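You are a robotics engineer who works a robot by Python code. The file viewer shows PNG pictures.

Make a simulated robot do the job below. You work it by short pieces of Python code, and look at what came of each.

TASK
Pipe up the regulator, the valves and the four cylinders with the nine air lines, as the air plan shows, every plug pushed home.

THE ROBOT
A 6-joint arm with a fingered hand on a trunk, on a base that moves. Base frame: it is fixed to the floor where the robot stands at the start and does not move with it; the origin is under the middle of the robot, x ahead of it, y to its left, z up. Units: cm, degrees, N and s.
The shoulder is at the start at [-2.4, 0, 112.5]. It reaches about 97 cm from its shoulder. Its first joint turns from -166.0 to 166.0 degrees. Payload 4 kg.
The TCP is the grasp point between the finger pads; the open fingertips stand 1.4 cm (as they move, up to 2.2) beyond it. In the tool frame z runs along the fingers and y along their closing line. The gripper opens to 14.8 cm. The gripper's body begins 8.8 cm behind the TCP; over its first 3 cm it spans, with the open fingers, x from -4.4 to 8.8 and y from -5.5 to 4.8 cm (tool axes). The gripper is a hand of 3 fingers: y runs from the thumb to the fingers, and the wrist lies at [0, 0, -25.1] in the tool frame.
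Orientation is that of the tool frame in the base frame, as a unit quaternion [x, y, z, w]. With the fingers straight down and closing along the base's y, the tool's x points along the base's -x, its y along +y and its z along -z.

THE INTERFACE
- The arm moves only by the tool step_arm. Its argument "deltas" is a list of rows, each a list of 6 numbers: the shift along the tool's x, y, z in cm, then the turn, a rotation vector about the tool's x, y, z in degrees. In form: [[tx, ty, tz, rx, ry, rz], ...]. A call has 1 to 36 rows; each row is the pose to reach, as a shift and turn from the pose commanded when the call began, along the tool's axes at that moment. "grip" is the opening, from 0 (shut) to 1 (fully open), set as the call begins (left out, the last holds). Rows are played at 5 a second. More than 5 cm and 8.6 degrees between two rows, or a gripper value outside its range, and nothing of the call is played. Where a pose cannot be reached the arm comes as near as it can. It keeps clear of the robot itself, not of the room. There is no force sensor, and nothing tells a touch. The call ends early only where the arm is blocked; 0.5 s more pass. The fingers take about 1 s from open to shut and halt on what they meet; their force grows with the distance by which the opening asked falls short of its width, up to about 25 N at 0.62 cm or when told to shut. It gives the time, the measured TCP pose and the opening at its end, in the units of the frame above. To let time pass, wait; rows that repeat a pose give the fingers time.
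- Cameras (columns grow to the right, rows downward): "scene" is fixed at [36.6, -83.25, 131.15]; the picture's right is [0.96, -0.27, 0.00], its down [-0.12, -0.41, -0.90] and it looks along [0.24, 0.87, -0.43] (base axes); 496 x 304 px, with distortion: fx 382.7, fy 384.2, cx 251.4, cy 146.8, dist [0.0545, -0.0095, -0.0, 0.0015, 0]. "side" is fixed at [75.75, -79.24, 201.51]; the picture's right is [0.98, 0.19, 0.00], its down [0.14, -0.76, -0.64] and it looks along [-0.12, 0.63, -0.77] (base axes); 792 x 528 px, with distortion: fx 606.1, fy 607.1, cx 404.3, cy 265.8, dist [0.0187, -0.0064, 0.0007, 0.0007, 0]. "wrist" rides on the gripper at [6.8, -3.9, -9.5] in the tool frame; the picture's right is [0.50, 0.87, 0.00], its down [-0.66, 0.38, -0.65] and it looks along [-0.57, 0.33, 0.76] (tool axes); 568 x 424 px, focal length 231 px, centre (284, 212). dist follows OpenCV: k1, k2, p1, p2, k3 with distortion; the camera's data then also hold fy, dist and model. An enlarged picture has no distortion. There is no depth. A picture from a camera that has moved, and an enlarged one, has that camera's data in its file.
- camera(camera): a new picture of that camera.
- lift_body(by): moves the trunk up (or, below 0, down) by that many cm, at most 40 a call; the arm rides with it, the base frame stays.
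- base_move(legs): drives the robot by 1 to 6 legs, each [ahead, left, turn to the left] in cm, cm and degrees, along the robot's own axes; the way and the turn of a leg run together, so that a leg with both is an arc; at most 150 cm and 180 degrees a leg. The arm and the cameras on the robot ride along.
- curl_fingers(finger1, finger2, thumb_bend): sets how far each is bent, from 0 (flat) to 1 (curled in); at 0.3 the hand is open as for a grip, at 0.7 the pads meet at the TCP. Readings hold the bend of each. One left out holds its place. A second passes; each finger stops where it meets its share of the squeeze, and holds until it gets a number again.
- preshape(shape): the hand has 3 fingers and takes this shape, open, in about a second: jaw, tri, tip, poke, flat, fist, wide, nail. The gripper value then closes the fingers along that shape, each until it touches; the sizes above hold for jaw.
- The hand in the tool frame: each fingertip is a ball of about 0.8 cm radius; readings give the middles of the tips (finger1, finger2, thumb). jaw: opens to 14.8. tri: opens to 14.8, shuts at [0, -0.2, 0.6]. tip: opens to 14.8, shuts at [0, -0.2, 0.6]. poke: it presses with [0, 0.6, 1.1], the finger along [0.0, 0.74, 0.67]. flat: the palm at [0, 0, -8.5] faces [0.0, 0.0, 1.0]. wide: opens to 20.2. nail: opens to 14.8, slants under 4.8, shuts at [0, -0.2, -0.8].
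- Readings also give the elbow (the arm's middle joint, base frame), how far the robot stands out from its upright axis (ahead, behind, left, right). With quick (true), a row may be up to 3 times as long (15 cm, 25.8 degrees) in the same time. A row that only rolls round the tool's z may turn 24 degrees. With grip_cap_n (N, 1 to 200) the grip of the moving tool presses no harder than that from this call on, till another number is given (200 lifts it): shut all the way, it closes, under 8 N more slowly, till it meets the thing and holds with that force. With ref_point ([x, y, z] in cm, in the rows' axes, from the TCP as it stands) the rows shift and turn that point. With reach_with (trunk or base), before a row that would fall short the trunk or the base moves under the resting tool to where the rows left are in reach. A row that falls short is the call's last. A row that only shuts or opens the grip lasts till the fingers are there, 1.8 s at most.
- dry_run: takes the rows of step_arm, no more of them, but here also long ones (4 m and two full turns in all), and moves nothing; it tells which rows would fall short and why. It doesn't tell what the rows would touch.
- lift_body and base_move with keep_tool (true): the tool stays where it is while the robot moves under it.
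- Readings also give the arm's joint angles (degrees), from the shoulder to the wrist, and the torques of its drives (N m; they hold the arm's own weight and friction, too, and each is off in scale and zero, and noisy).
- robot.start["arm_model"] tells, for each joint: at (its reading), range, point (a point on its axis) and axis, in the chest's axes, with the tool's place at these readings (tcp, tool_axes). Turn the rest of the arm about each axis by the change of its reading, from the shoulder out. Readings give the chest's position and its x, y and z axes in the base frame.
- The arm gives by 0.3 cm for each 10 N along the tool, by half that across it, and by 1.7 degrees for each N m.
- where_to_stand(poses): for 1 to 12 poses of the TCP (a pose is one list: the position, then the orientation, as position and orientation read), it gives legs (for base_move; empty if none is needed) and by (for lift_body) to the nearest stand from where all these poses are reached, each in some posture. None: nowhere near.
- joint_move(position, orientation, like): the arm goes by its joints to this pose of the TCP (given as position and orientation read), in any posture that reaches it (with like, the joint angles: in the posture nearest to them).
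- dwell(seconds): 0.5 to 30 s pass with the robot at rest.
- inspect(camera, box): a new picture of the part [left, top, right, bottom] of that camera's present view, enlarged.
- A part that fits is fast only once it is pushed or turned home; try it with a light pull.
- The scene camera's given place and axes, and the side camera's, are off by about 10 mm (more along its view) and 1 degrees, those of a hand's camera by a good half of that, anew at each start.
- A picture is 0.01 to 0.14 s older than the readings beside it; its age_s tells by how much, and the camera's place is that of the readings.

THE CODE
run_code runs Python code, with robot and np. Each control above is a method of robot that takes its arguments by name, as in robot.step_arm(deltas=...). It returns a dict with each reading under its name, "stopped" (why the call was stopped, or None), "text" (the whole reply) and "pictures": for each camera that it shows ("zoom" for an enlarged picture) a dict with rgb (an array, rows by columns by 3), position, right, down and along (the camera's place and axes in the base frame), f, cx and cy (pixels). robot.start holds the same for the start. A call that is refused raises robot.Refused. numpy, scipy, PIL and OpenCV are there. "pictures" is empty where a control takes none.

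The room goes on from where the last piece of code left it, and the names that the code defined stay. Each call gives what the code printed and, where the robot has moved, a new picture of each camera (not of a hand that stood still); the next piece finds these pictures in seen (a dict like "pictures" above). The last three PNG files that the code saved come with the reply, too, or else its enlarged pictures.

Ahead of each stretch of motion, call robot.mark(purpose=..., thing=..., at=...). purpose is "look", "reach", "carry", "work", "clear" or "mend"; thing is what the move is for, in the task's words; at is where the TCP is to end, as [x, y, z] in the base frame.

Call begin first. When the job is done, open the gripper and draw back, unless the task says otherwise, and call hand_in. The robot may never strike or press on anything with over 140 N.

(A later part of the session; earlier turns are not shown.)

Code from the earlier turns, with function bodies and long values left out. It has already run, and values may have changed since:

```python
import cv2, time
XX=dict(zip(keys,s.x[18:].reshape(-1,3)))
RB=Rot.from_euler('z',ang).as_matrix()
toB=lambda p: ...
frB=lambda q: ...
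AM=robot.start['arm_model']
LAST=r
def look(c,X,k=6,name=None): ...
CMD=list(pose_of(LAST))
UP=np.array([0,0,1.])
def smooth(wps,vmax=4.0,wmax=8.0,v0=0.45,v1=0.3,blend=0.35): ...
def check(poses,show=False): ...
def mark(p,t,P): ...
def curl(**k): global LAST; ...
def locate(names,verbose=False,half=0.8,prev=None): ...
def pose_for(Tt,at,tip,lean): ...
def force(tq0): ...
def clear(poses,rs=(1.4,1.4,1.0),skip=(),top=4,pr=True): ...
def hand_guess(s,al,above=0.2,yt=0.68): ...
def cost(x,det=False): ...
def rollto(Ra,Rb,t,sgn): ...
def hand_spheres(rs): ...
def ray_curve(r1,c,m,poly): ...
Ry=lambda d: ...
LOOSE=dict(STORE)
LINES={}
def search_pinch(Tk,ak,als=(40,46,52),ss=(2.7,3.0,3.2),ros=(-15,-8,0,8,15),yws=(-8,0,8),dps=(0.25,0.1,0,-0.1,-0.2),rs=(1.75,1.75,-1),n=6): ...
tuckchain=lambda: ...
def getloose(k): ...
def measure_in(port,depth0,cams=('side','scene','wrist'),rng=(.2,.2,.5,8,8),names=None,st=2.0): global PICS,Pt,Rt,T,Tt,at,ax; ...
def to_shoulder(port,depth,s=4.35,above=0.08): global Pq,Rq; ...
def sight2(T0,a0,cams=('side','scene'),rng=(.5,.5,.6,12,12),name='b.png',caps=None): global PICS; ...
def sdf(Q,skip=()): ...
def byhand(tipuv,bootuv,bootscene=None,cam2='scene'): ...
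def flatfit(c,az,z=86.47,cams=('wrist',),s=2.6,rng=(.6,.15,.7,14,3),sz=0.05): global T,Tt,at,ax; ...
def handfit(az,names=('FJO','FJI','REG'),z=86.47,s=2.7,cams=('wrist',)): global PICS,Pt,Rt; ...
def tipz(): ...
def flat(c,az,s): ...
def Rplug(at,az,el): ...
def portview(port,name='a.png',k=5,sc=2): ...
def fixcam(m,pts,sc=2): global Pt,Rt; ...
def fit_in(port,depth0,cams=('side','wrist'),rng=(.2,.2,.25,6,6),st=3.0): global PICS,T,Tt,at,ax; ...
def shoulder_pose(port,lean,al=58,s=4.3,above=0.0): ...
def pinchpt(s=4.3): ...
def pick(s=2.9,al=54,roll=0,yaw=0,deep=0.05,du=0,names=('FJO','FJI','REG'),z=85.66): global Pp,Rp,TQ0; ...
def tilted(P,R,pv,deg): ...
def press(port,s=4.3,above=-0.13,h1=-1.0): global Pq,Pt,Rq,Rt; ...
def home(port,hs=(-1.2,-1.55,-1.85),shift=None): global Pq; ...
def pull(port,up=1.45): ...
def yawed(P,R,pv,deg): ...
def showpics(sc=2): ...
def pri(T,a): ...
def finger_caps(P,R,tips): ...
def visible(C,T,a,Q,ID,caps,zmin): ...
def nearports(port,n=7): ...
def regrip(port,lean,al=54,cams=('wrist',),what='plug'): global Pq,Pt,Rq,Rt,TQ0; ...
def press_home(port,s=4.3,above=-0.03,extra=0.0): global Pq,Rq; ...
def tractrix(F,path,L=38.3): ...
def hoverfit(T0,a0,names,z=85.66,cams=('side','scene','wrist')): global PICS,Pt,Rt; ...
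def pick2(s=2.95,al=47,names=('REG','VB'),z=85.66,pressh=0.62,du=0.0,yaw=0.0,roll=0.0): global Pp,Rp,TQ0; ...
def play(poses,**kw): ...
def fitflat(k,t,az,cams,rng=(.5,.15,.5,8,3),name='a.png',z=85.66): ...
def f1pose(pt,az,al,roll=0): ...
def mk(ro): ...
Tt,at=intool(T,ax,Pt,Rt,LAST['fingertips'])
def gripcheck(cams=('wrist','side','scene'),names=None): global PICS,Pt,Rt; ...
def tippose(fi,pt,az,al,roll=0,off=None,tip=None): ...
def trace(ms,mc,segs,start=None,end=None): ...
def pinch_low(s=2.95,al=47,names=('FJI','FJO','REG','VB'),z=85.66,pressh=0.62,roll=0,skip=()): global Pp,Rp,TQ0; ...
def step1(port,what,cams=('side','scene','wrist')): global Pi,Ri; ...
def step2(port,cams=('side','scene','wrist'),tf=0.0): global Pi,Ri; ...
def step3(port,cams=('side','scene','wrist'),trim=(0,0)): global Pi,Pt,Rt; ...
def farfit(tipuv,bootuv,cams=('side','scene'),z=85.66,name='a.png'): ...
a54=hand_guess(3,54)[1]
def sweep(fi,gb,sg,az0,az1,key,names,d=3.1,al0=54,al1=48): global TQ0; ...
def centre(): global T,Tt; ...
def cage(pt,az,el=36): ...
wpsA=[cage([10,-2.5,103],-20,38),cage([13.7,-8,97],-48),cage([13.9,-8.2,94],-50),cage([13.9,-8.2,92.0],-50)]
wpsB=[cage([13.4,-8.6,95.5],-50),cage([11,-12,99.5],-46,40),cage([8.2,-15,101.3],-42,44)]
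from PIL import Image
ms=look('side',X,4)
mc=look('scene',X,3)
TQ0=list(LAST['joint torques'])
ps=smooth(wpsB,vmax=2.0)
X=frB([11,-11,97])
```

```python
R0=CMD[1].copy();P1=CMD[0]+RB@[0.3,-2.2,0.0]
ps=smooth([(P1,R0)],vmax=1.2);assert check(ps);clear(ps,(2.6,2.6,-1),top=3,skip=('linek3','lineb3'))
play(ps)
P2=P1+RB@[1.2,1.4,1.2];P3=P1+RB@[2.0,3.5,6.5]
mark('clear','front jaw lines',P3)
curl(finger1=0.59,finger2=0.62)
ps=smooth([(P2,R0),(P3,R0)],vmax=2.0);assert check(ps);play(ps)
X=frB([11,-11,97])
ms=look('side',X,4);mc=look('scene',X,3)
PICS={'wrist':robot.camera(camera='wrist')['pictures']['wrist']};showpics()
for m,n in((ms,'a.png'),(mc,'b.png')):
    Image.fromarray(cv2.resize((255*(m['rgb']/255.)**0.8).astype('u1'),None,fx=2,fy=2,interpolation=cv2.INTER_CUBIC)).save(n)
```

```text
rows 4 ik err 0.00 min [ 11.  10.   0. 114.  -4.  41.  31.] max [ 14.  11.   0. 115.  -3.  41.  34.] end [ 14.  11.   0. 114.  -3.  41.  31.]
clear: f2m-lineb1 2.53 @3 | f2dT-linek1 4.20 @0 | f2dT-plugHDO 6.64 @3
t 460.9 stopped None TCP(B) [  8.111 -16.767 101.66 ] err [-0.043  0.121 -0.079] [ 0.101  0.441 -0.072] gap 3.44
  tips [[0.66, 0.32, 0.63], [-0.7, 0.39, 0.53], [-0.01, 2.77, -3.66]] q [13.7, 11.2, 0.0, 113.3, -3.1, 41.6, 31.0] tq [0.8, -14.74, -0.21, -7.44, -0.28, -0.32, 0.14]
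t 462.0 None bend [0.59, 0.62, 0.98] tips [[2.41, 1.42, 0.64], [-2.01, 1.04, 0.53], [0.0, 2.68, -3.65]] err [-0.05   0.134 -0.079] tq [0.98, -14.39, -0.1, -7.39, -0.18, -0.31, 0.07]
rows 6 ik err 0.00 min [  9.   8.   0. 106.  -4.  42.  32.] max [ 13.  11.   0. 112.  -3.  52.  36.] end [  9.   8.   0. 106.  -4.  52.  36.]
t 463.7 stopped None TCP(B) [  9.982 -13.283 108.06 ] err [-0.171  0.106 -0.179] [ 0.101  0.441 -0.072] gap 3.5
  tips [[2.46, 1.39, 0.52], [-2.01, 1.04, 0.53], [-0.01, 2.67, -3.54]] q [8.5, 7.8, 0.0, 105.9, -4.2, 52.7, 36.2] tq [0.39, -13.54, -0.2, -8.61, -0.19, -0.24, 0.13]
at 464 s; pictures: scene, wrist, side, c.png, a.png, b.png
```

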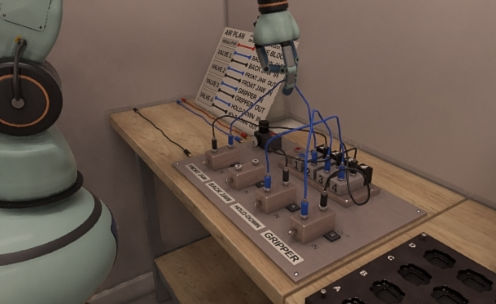

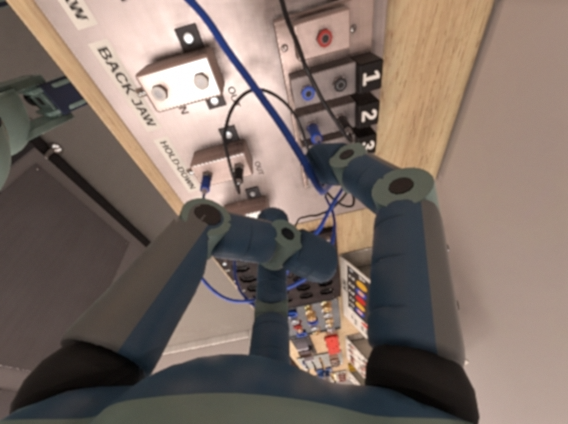

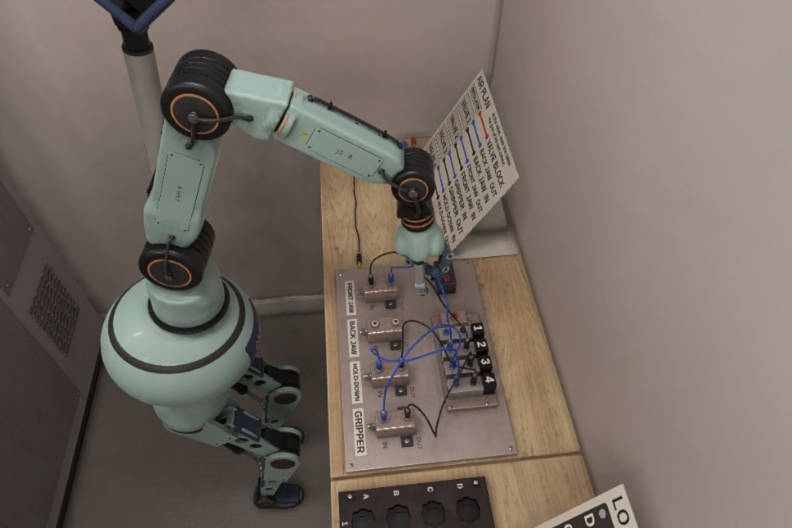

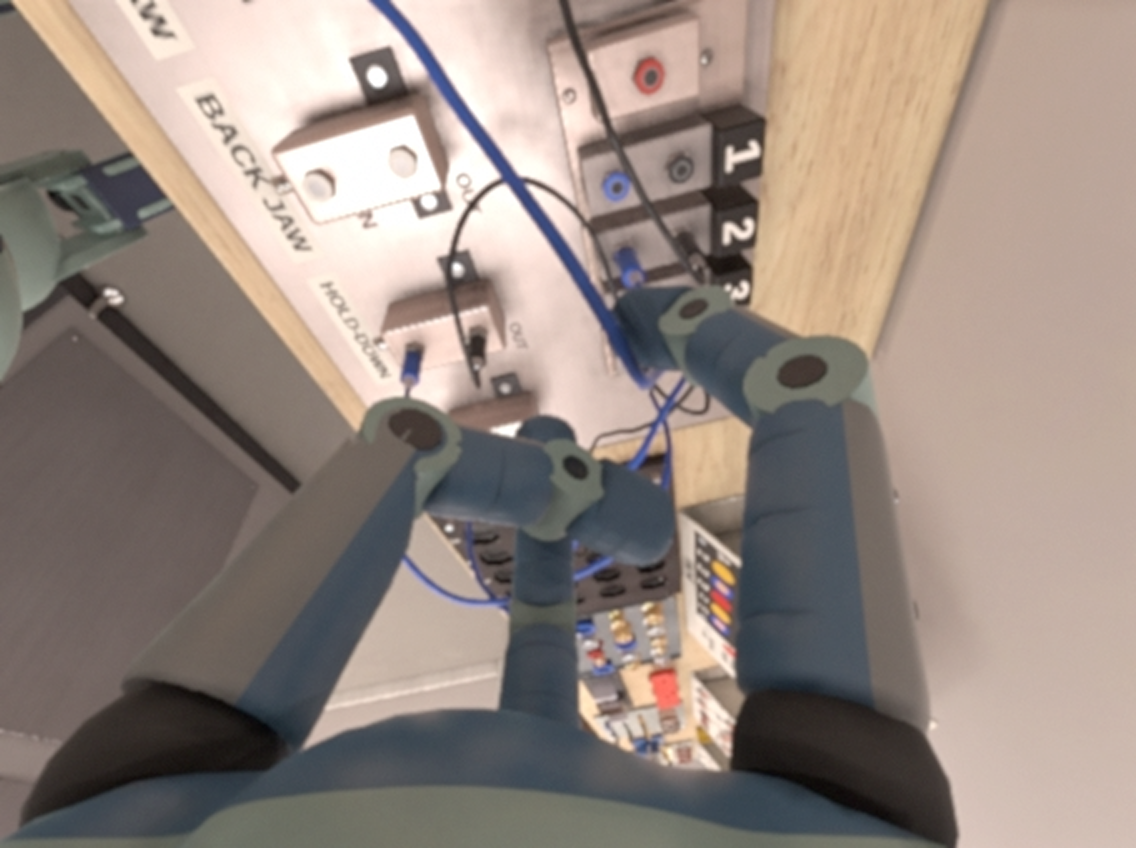

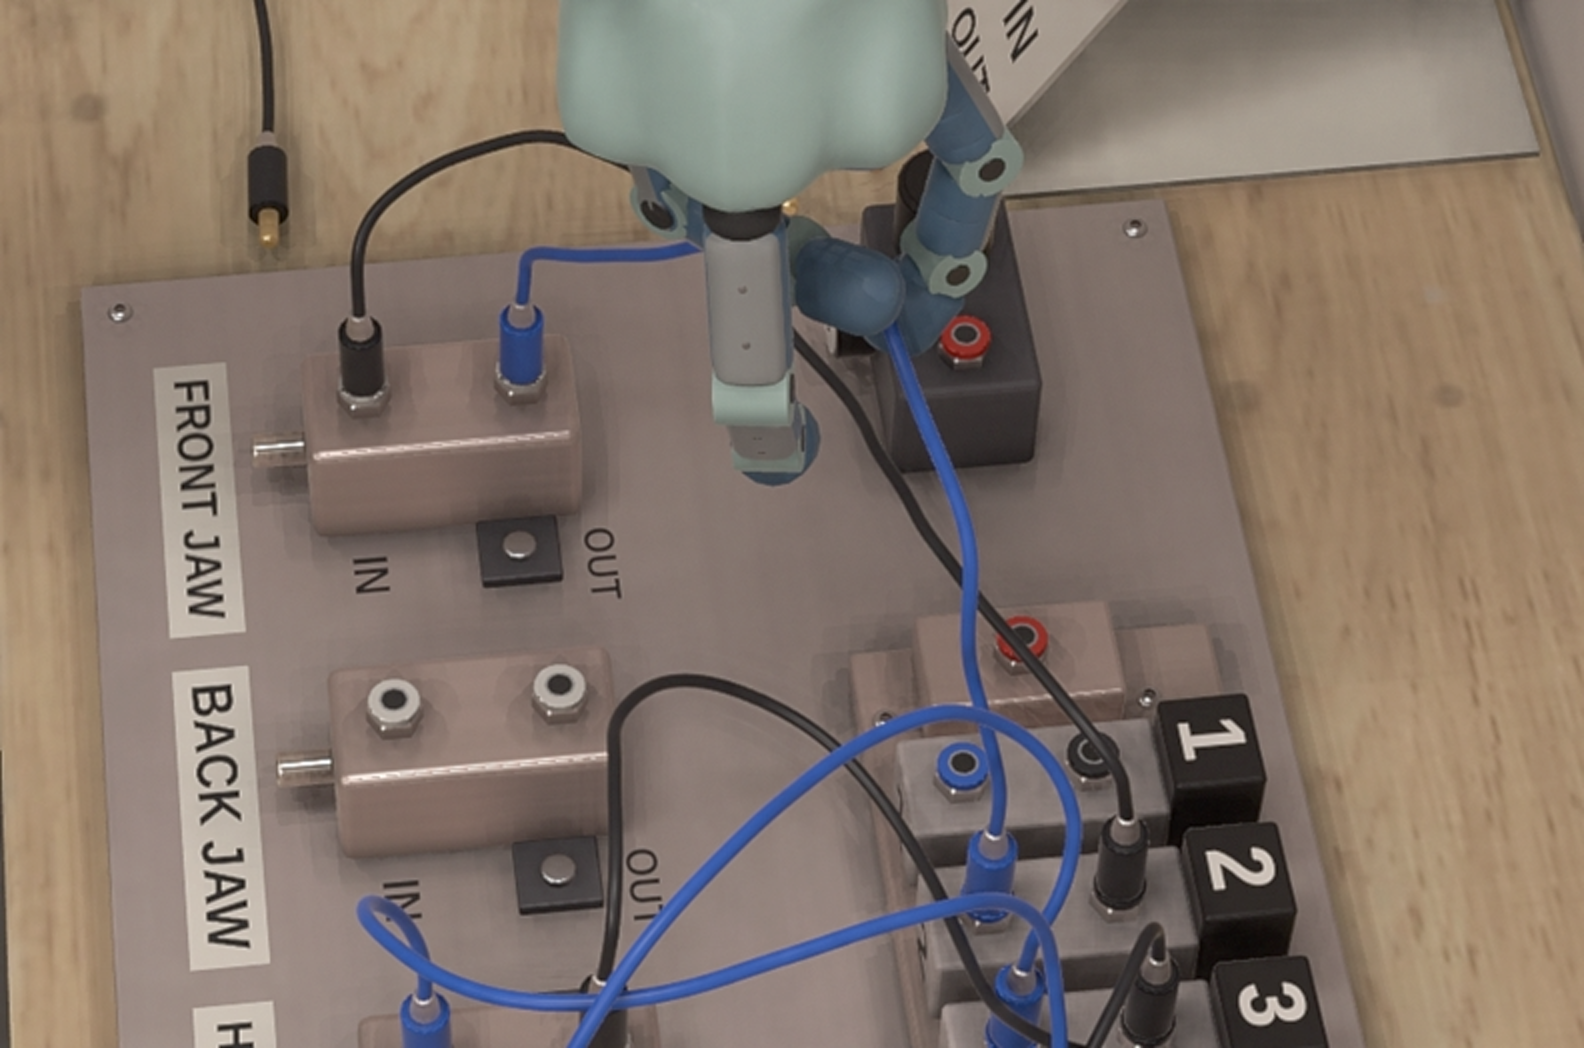

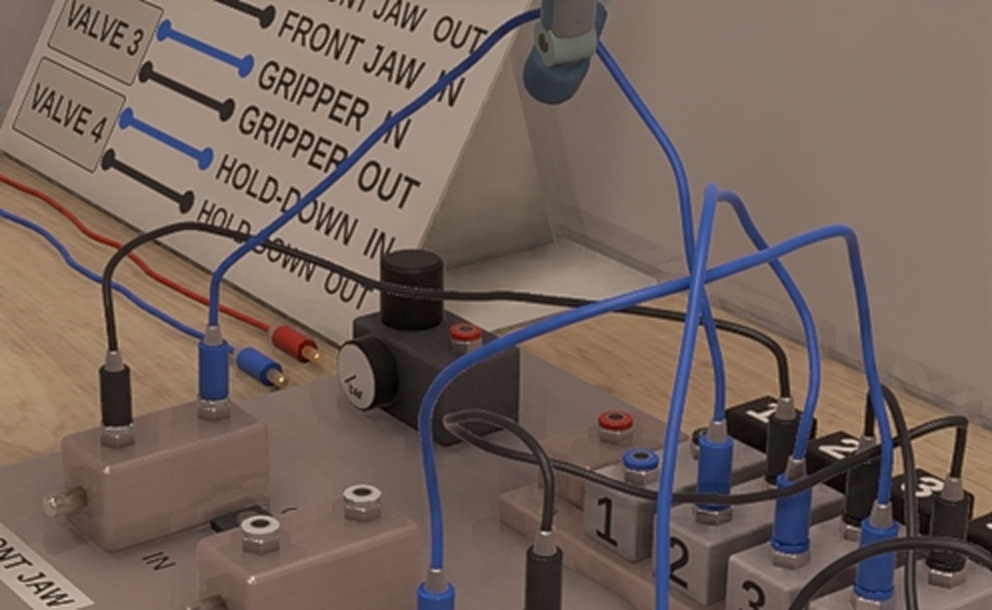

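```python
curl(finger1=0.45)
X=frB([11,-11,97])
ms=look('side',X,4);mc=look('scene',X,3)
PICS={'wrist':robot.camera(camera='wrist')['pictures']['wrist']};showpics()
for m,n in((ms,'a.png'),(mc,'b.png')):
    Image.fromarray(cv2.resize((255*(m['rgb']/255.)**0.8).astype('u1'),None,fx=2,fy=2,interpolation=cv2.INTER_CUBIC)).save(n)
```

```text
t 464.6 None bend [0.45, 0.62, 0.98] tips [[4.6, 2.74, 0.6], [-2.01, 1.04, 0.53], [-0.01, 2.67, -3.54]] err [-0.165  0.093 -0.159] tq [0.64, -14.48, 0.19, -7.82, -0.09, -0.26, 0.05]
at 465 s; pictures: scene, wrist, side, c.png, a.png, b.png
```

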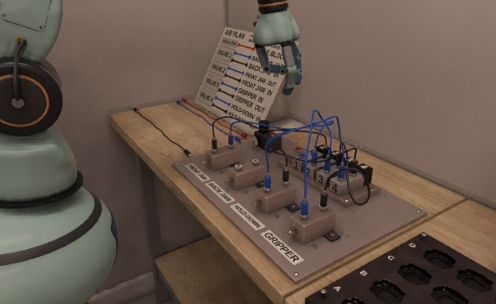

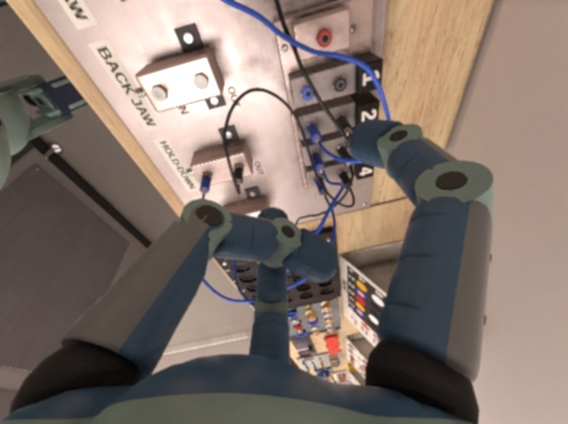

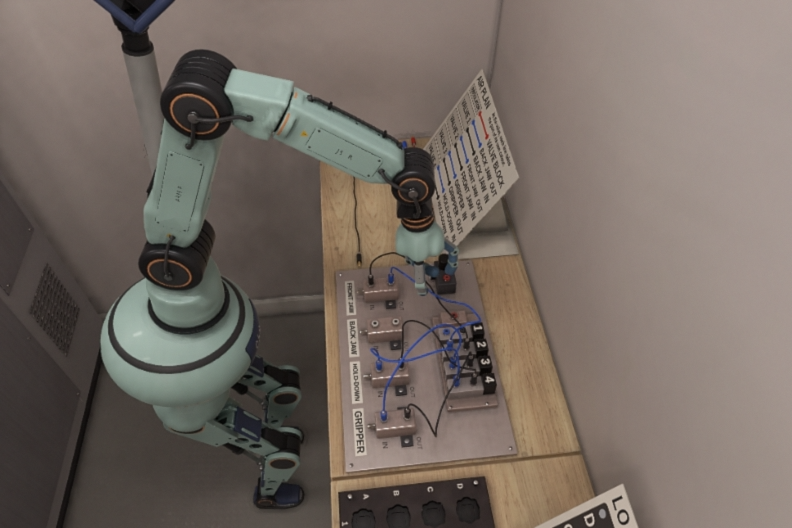

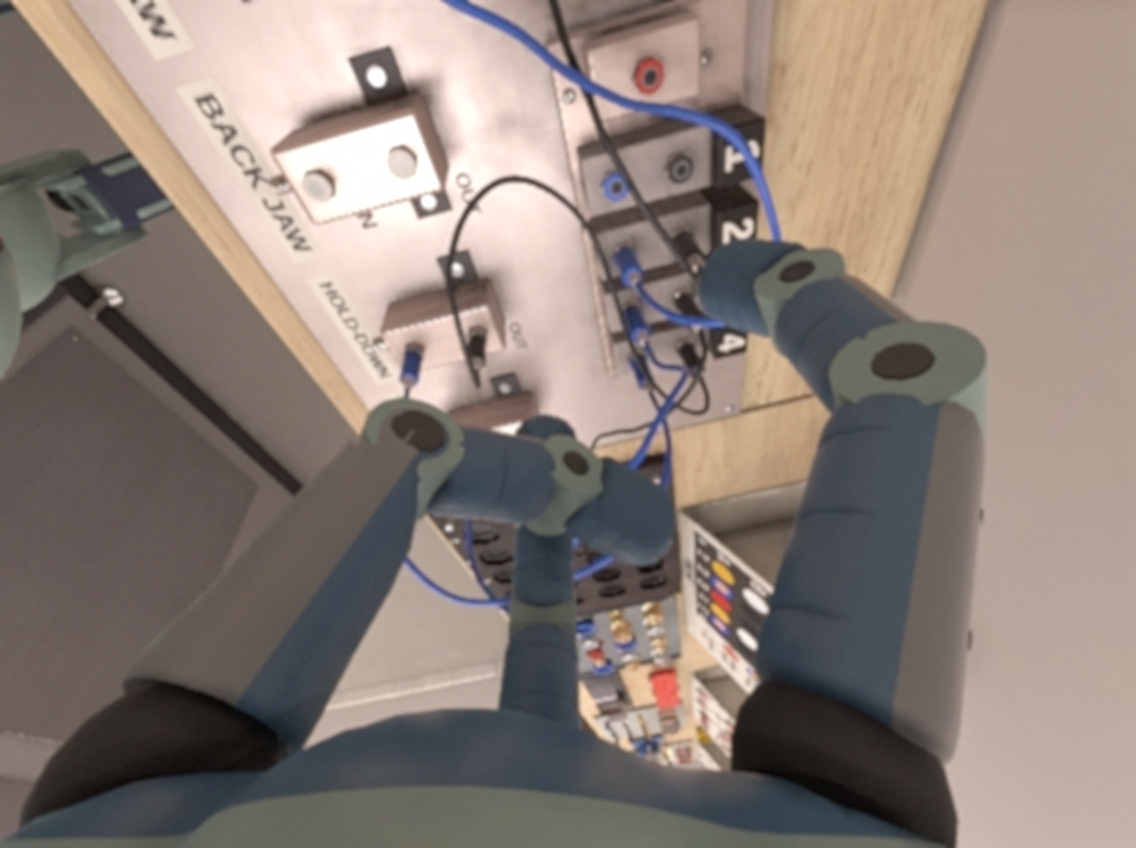

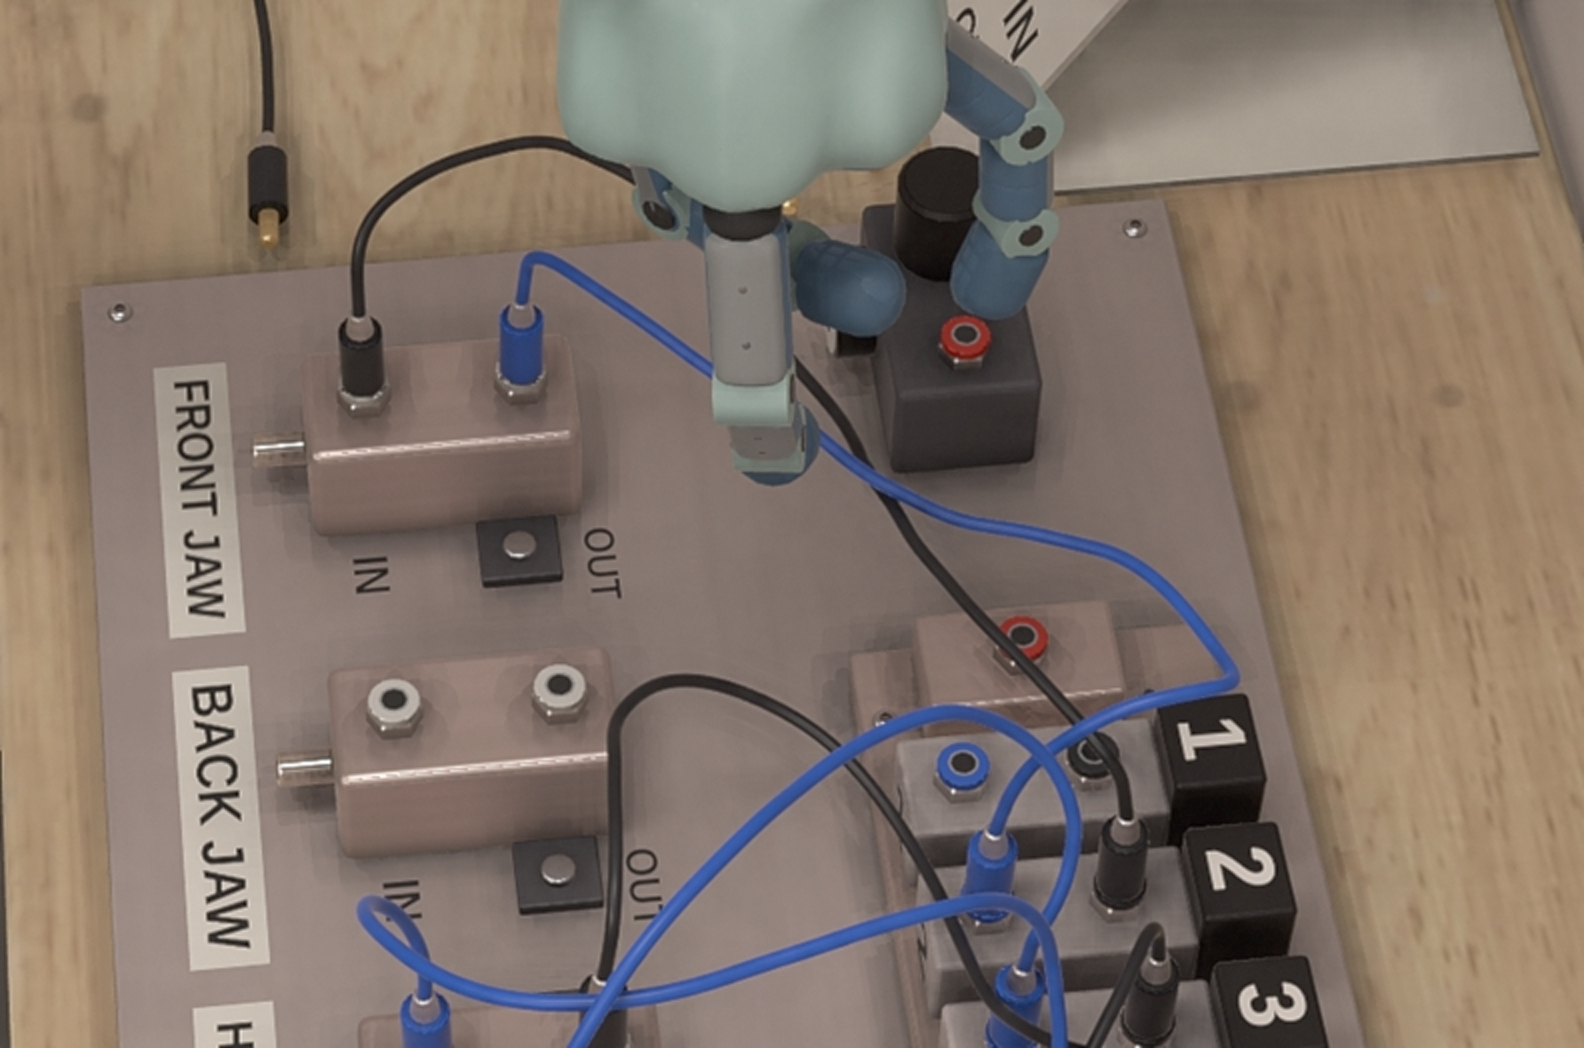

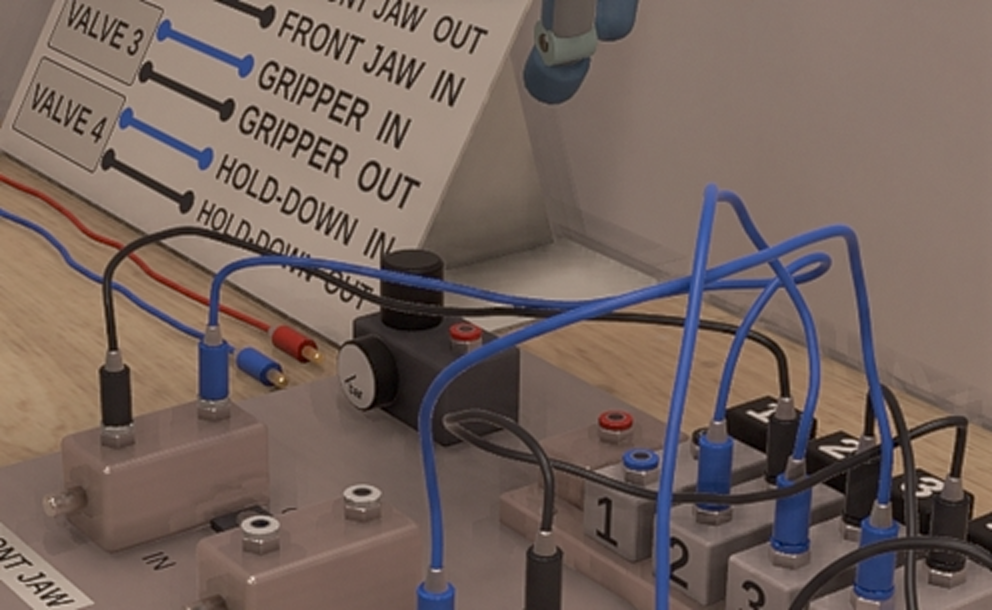

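```python
print(LOOSE)
print(np.array(AM['range']))
X=frB([13,14,85.7]);ms=look('side',X,5)
Image.fromarray(cv2.resize((255*(ms['rgb']/255.)**0.8).astype('u1'),None,fx=1.5,fy=1.5,interpolation=cv2.INTER_CUBIC)).save('a.png')
```

```text
{'k2': (array([-2.34 ,  9.664, 85.671]), array([ 0.049,  0.999, -0.004])), 'b4': (array([13.89 ,  9.281, 85.676]), array([-0.006,  1.   , -0.007])), 'red': (array([16.837, 10.673, 85.658]), array([-0.006,  1.   ,  0.001]))}
[[-164.  164.]
 [ -84.  118.]
 [   0.    0.]
 [   2.  147.]
 [-164.  164.]
 [-115.  115.]
 [-172.  172.]]
at 465 s; pictures: a.png
```

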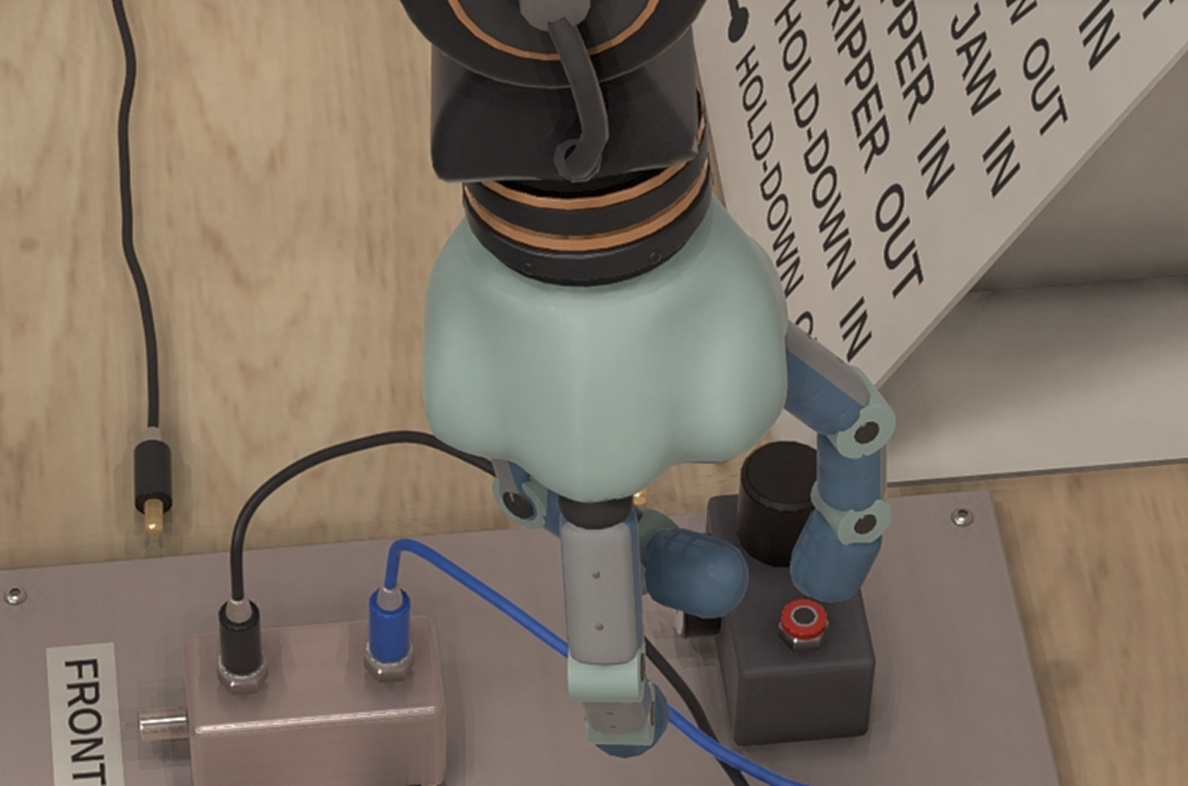

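```python
g=frB([15.3,12.1,88.2]);Ph,Rh=tippose(1,g,88,54)
wps=[(frB([10.5,0,104.5]),Rplug(a54,58,26)),(Ph+RB@[-0.6,0.3,5.5],Rplug(a54,84,5)),(Ph,Rh)]
ps=smooth(wps,vmax=4,wmax=8);ok=check(ps);o=clear(ps,(1.8,1.8,-1),top=5)
assert ok and o[0][1][0]>0.2
mark('reach','blue back jaw line, first plug',Ph-2.2*UP)
curl(finger1=0.652,finger2=0.652)
play(ps)
Pt,Rt=locate(['REG','S1','S2','VB','BJO','BJI','V1b','V1k']);X=frB([14.5,12,85.7])
PICS={c:look(c,X,4 if c=='wrist' else 6) for c in ('side','scene','wrist')}
for k,n in(('b4','a.png'),('red','b.png')):
    t,a=LOOSE[k];fitflat(k,t,np.degrees(np.arctan2(a[1],a[0])),('side','scene','wrist'),name=n)
print(LOOSE,tipz())
```

```text
rows 20 ik err 0.00 min [-31.   8.   0.  79. -35.  53. -41.] max [  8.  49.   0. 106.  -4.  73.  32.] end [-31.  49.   0.  79. -35.  72. -37.]
clear: f2d-loosered 1.46 @19 | f2dT-looseb4 1.46 @19 | f1dT-table 2.27 @19 | f2m-sign 2.36 @19 | f2dT-board 3.79 @19
t 466.1 None bend [0.64, 0.65, 0.99] tips [[1.57, 0.89, 0.57], [-1.45, 0.9, 0.54], [-0.01, 2.67, -3.54]] err [-0.165  0.093 -0.169] tq [0.58, -14.23, -0.39, -7.6, -0.08, -0.25, 0.11]
t 470.6 stopped None TCP(B) [13.502 11.952 89.09 ] err [-0.238  0.035 -0.065] [-0.023  0.257 -0.118] gap 3.25
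  tips [[1.49, 0.87, 0.67], [-1.45, 0.9, 0.54], [-0.01, 2.67, -3.54]] q [-31.5, 48.7, 0.0, 79.6, -34.9, 72.0, -36.7] tq [-1.27, -23.7, 0.04, -6.42, -0.46, 0.29, 0.12]
seen ['REG', 'VB']
pnp 2 maxerr 0.06 bad []
true-cmd [-0.107 -0.078 -0.231] [-0.182  0.214 -0.13 ]
fit x [ 0.014 -0.023  0.026  0.131  0.446] score [0.39, 0.43, 0.31] n [78, 76, 56] tip(B) [13.901  9.307 85.627] axis(B) [-0.003  1.     0.008]
fit x [-0.    -0.025  0.019  0.06  -0.512] score [0.39, 0.43, 0.48] n [61, 69, 3] tip(B) [16.835 10.692 85.645] axis(B) [-0.005  1.    -0.009]
{'k2': (array([-2.34 ,  9.664, 85.671]), array([ 0.049,  0.999, -0.004])), 'b4': (array([13.901,  9.307, 85.627]), array([-0.003,  1.   ,  0.008])), 'red': (array([16.835, 10.692, 85.645]), array([-0.005,  1.   , -0.009]))} [88.04 88.12]
at 471 s; pictures: scene, wrist, side, a.png, b.png
```

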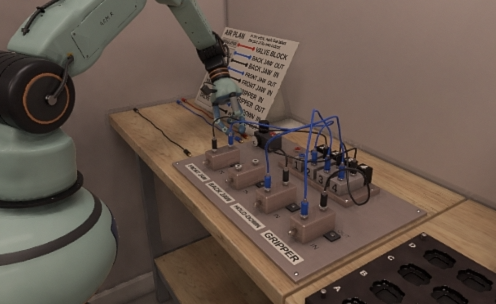

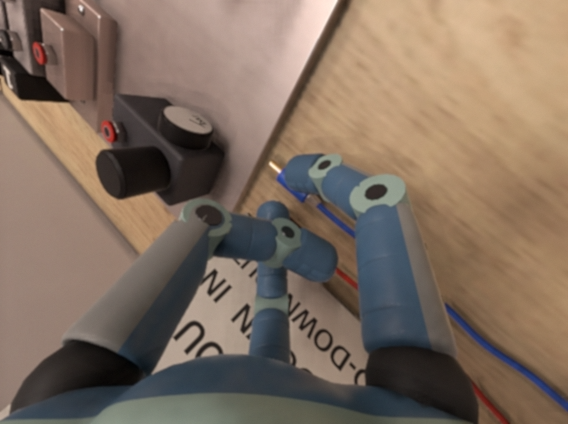

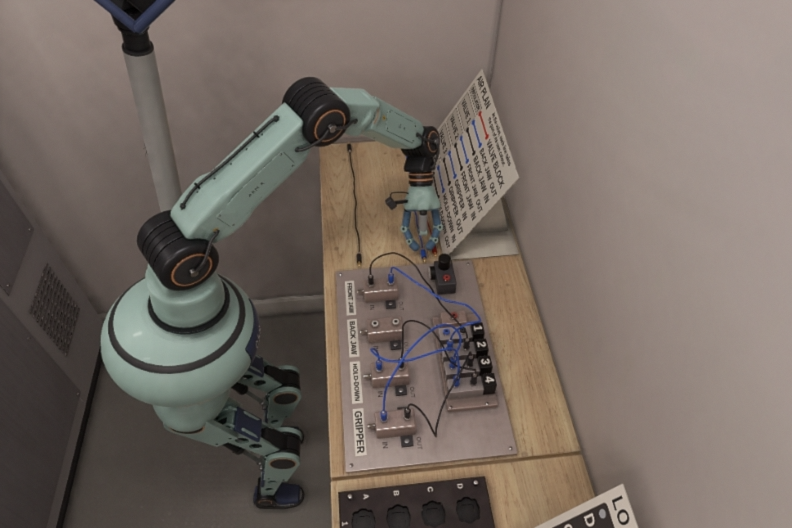

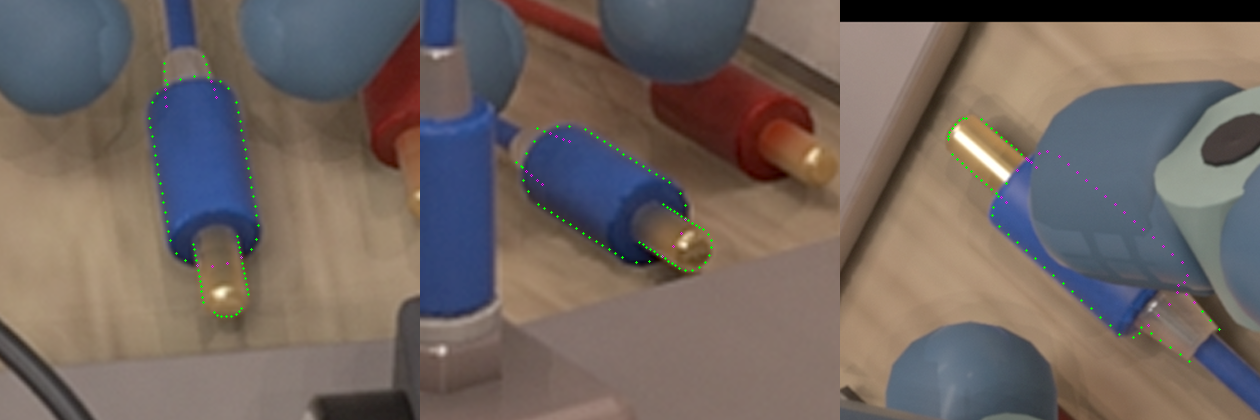

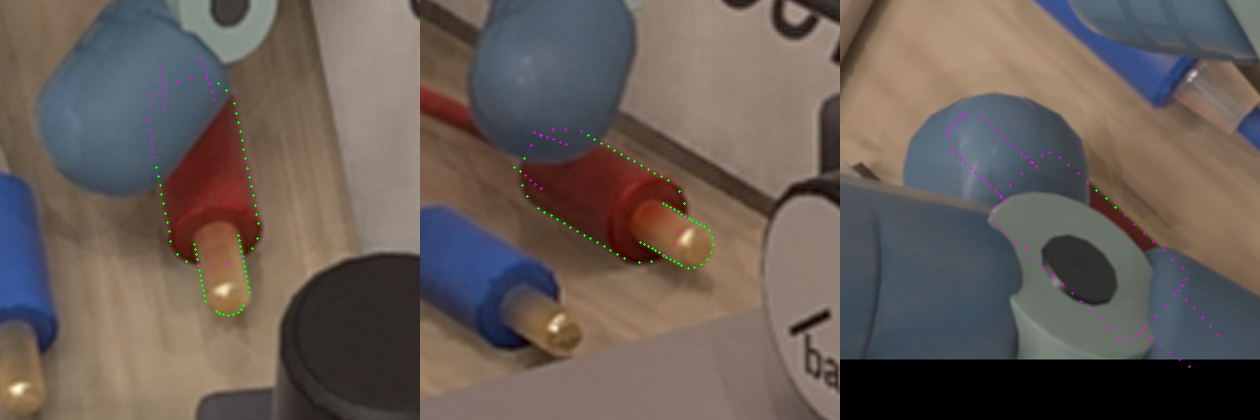

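```python
sweep(1,np.array([15.3,12.15]),-1,88,85,'b4',['REG','VB','S2','V1b','V1k'],d=2.2)
```

```text
clear: f2d-loosered 0.03 @2 | f1dT-table 0.09 @6 | f2m-sign 1.65 @1 | f2dT-board 3.02 @6
t 472.3 stopped None TCP(B) [11.347 12.089 87.26 ] err [-0.388  0.04   0.026] [-0.04   0.226  0.077] gap 3.24
  tips [[1.49, 0.87, 0.67], [-1.47, 0.86, 0.6], [-0.01, 2.67, -3.54]] q [-33.5, 52.6, 0.0, 78.3, -36.3, 76.5, -31.1] tq [-1.17, -23.11, -0.02, -6.7, -0.3, 0.48, 0.0]
[ 0.746 -0.117 -0.477] [86.19 86.23]
seen ['REG', 'VB', 'V1b']
pnp 3 maxerr 0.42 bad []
true-cmd [-0.157 -0.117 -0.106] [-0.039  0.291  0.027]
fit x [0.08  0.005 0.286 3.892 0.343] score [0.4, 0.22, 0.35] n [70, 62, 64] tip(B) [11.352  9.392 85.658] axis(B) [0.154 0.988 0.006]
tip in tool [-0.002 -0.907  2.799] axis [-0.068  0.736 -0.673] alpha 47.695671821792445
  s 2.64 dist 1.72 x 1.67 above 0.37
  s 2.88 dist 1.35 x -1.27 above 0.43
  s 6.90 dist 2.31 x 0.46 above 2.26
az 81.11355021145447
at 472 s; pictures: scene, wrist, side, b.png
```

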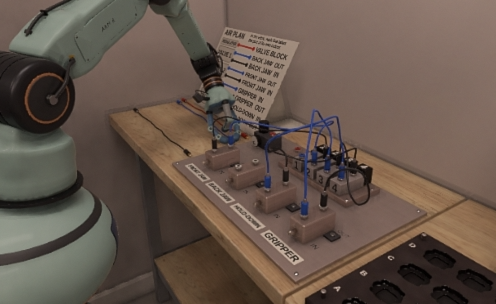

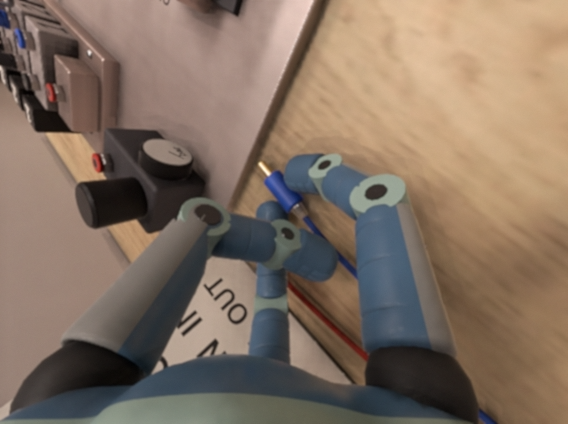

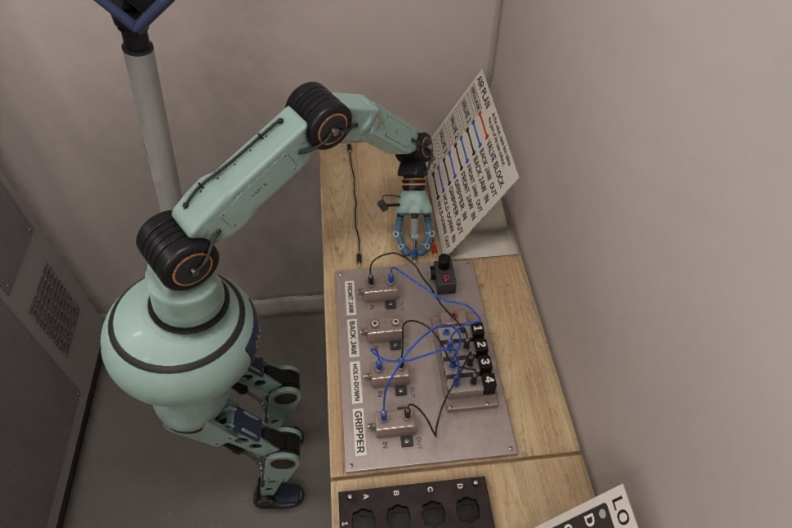

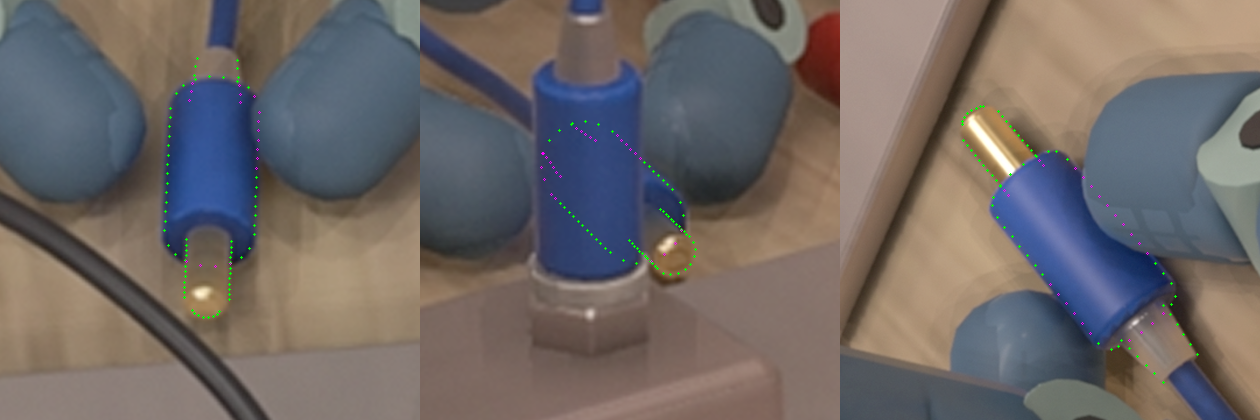

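```python
pinch_low(2.9,47,['REG','VB','V1b','V1k','S2'])
```

```text
clear: f2m-loosered 0.23 @0 | f2m-sign 2.20 @0 | f2dT-reg 5.66 @0
t 473.6 stopped None TCP(B) [11.713 12.259 86.75 ] err [-0.225  0.004  0.339] [-0.094  0.283  0.024] gap 3.18
  tips [[1.54, 0.73, 0.55], [-1.36, 0.71, 0.52], [-0.01, 2.67, -3.54]] q [-33.1, 55.4, 0.0, 73.7, -34.6, 80.2, -29.9] tq [-2.25, -18.35, -0.19, -4.61, 0.82, -1.58, 0.02]
F [-0.1   -1.707 11.825] [85.86 85.88]
t 474.4 None bend [0.69, 0.69, 1.0] tips [[1.17, 0.25, 0.35], [-1.25, 0.31, 0.36], [-0.03, 2.7, -3.55]] err [-0.21   0.02   0.009] tq [-1.38, -23.2, -0.31, -6.13, -0.17, 0.0, 0.06]
F [-0.411 -0.424  2.132] [86.   85.94]
seen []
true-cmd [-0.183 -0.152 -0.199] [0.067 0.388 0.002]
fit x [-0.124 -0.006  0.033  0.712  0.442] score [0.41] n [57] tip(B) [11.163  9.246 85.645] axis(B) [0.167 0.986 0.008]
tip in tool [ 0.14  -1.745  2.403] axis [-0.012  0.726 -0.688] alpha 46.563537453727925
  s 2.85 dist 1.07 x 1.07 above 0.12
  s 2.91 dist 1.36 x -1.35 above 0.07
  s 7.32 dist 1.27 x -0.08 above 1.27
az 80.40116238756086
at 474 s; pictures: scene, wrist, side, b.png
```

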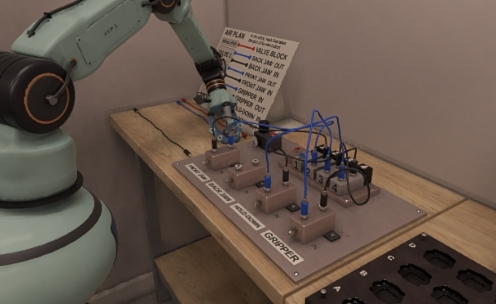

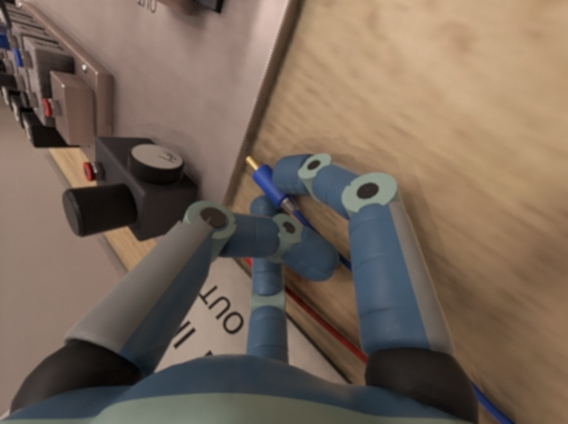

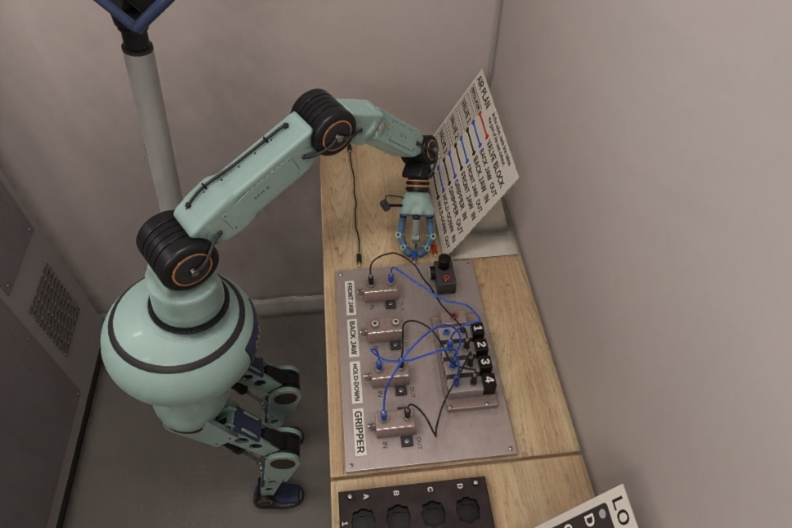

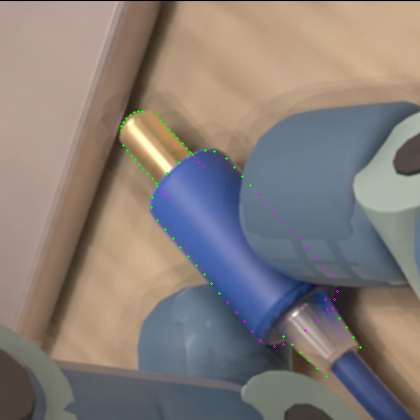

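```python
print(Tt,at)
for lean in (-110,-120,-130,-140,-150,-160):
    P,R=pose_for(Tt,at,XX['BJO']-0.55*UP,lean);print('lean',lean)
    check(smooth([(frB([8,0,104]),Rplug(at,(80+lean+180)/2,45)),(P,R)]));clear([(P,R)],(1.5,1.5,-1),top=5,skip=('portBJO',))
    Ts,as_=hand_guess(4.3,53,-0.13);P,R=pose_for(Ts,as_,XX['BJO']-1.2*UP,lean)
    check(smooth([(frB([8,0,104]),Rplug(at,(80+lean+180)/2,45)),(P,R)]));clear([(P,R)],(1.5,1.5,-1),top=5,skip=('portBJO',))
```

```text
[ 0.14  -1.745  2.403] [-0.012  0.726 -0.688]
lean -110
rows 14 ik err 0.00 min [ -32.   10.    0.   79.  -33.   44. -155.] max [ 34.  51.   0. 122.  61.  76. -30.] end [  34.   30.    0.  120.   61.   60. -155.]
clear: wrist-19-lineb2 -0.46 @0 | f2m-linek1 0.26 @0 | wrist-25-lineb1 1.17 @0 | palm-plugHDI 1.66 @0 | f1dT-BJ 2.70 @0
rows 14 ik err 0.00 min [ -31.   10.    0.   80.  -33.   45. -158.] max [ 37.  50.   0. 122.  63.  75. -30.] end [  37.   33.    0.  119.   63.   66. -158.]
clear: wrist-19-lineb2 -2.34 @0 | wrist-25-lineb1 0.25 @0 | f2d-linek1 0.36 @0 | palm-plugHDI 0.82 @0 | palm-plugHDO 2.49 @0
lean -120
rows 14 ik err 0.00 min [ -31.    9.    0.   79.  -33.   40. -156.] max [ 35.  51.   0. 127.  70.  76. -30.] end [  35.   27.    0.  126.   70.   55. -156.]
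clear: f2m-linek1 -0.05 @0 | palm-lineb2 0.24 @0 | palm-plugHDI 1.83 @0 | f1dT-BJ 2.70 @0 | f1d-portBJI 3.20 @0
rows 15 ik err 0.00 min [ -31.    9.    0.   79.  -33.   41. -160.] max [ 38.  51.   0. 127.  72.  76. -30.] end [  38.   30.    0.  126.   72.   62. -160.]
clear: wrist-19-lineb2 -0.89 @0 | f2d-linek1 0.07 @0 | palm-plugHDI 1.14 @0 | wrist-25-lineb1 3.17 @0 | f1dT-BJ 3.31 @0
lean -130
rows 14 ik err 0.00 min [ -31.    9.    0.   79.  -33.   36. -159.] max [ 35.  51.   0. 132.  81.  76. -30.] end [  35.   25.    0.  132.   81.   52. -159.]
clear: f2m-linek1 -0.30 @0 | wrist-12-lineb2 1.51 @0 | f1dT-BJ 2.70 @0 | palm-plugHDI 2.81 @0 | f1d-portBJI 3.37 @0
rows 15 ik err 0.00 min [ -31.    8.    0.   79.  -33.   37. -163.] max [ 38.  51.   0. 133.  83.  76. -30.] end [  38.   28.    0.  132.   83.   58. -163.]
clear: f2d-linek1 -0.14 @0 | wrist-12-lineb2 0.73 @0 | palm-plugHDI 2.43 @0 | f1dT-BJ 3.31 @0 | f1dT-portBJI 3.64 @0
lean -140
rows 15 ik err 0.00 min [ -32.    7.    0.   78.  -33.   32. -163.] max [ 34.  51.   0. 138.  94.  76. -29.] end [  34.   23.    0.  138.   94.   49. -163.]
clear: f2m-linek1 -0.49 @0 | wrist-12-lineb2 2.67 @0 | f1dT-BJ 2.70 @0 | thm-portBJI 3.37 @0 | palm-plugHDI 4.23 @0
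rows 15 ik err 0.00 min [ -31.    7.    0.   79.  -33.   32. -168.] max [ 37.  51.   0. 139.  96.  76. -29.] end [  37.   26.    0.  139.   96.   56. -168.]
clear: f2d-linek1 -0.24 @0 | wrist-12-lineb2 2.22 @0 | f1dT-BJ 3.31 @0 | thm-portBJI 3.33 @0 | palm-plugHDI 4.08 @0
lean -150
rows 15 ik err 0.00 min [ -31.    6.    0.   78.  -33.   26. -167.] max [ 32.  51.   0. 143. 109.  76. -29.] end [  32.   21.    0.  143.  109.   47. -167.]
clear: f2m-linek1 -0.52 @0 | f1dT-BJ 2.70 @0 | thm-portBJI 2.91 @0 | wrist-12-lineb2 4.09 @0 | thm-BJrod 5.58 @0
rows 16 ik err 0.00 min [ -32.    6.    0.   78.  -33.   27. -172.] max [ 35.  51.   0. 145. 111.  76. -29.] end [  35.   24.    0.  145.  111.   55. -172.]
clear: f2d-linek1 -0.18 @0 | thm-portBJI 2.86 @0 | f1dT-BJ 3.31 @0 | wrist-12-lineb2 3.91 @0 | thm-BJrod 5.47 @0
lean -160
rows 16 ik err 0.00 min [ -32.    5.    0.   78.  -33.   21. -171.] max [ 28.  52.   0. 148. 125.  77. -28.] end [  28.   19.    0.  148.  125.   46. -171.]
clear: f2m-linek1 -0.29 @0 | thm-portBJI 2.57 @0 | f1dT-BJ 2.70 @0 | thm-BJrod 5.24 @0 | palm-lineb2 5.35 @0
rows 16 ik err 0.00 min [ -31.    5.    0.   78.  -33.   21. -176.] max [ 31.  51.   0. 150. 127.  77. -28.] end [  31.   23.    0.  150.  127.   56. -176.]
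clear: f2d-linek1 0.05 @0 | thm-portBJI 2.52 @0 | f1dT-BJ 3.31 @0 | palm-lineb2 5.08 @0 | thm-BJrod 5.14 @0
at 474 s; pictures: none, as the robot has not moved
```

```python
def tipw(tip,az,el):
    R=Rplug(at,az,el);return frB(tip)-R@Tt,R
lean=-128
wps=[tipw([11.1,9.3,88.2],80,3),tipw([10.5,9.0,94],76,20),tipw([9.3,5,100],68,45),tipw([7.6,-2,101],60,65)]
ps=smooth(wps,vmax=3,wmax=6.5);ok=check(ps);o=clear(ps,(1.5,1.5,-1),top=4,skip=('table',))
print(min(np.linalg.norm(toB(p+r@Tt)-np.vstack([LINES['k3'],LINES['b3']]),axis=1).min() for p,r in ps))
assert ok and o[0][1][0]>0.1
mark('carry','blue back jaw line, first plug to BACK JAW OUT',pose_for(Tt,at,XX['BJO']+1.3*UP,lean)[0])
play(ps);gripcheck()
```

```text
rows 13 ik err 0.00 min [-33.   6.   0.  75. -34.  43. -90.] max [  7.  53.   0. 119.  31.  79. -31.] end [  7.   6.   0. 119.  31.  43. -90.]
clear: f2d-loosered 1.24 @0 | f2m-sign 2.94 @0 | f2dT-board 3.21 @0 | f2dT-reg 5.68 @1
4.098890098157288
t 477.5 stopped None TCP(B) [  8.165  -1.453 103.85 ] err [ 0.099 -0.04  -0.027] [0.197 0.089 0.233] gap 3.39
  tips [[1.23, 0.57, 0.52], [-1.17, 0.5, 0.45], [-0.03, 2.63, -3.66]] q [7.0, 6.7, 0.0, 118.5, 31.3, 43.0, -90.3] tq [-0.2, -12.4, -0.25, -7.63, 0.16, -0.11, 0.13]
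seen ['BJO', 'V1b', 'V1k', 'VB']
pnp 4 maxerr 0.13 bad []
true-cmd [ 0.101 -0.046  0.075] [-0.014  0.213  0.257]
fit x [ 0.168  0.248 -0.101  4.677  2.222] score [0.45, 0.39, 0.41] n [57, 44, 56] tip(B) [  7.87   -2.036 100.924] axis(B) [0.25  0.438 0.864]
tip in tool [-0.008 -1.711  2.581] axis [-0.01   0.785 -0.619] alpha 51.72452843258356
  s 3.05 dist 1.29 x 1.27 above 0.20
  s 3.07 dist 1.17 x -1.13 above 0.30
  s 7.27 dist 2.21 x 0.05 above 2.21
moved in hand [-0.148  0.034  0.179] 5.163562960336357  tip-port [ 7.87  31.556 10.088] tilt [14.319 25.091]
at 478 s; pictures: scene, wrist, side, b.png
```

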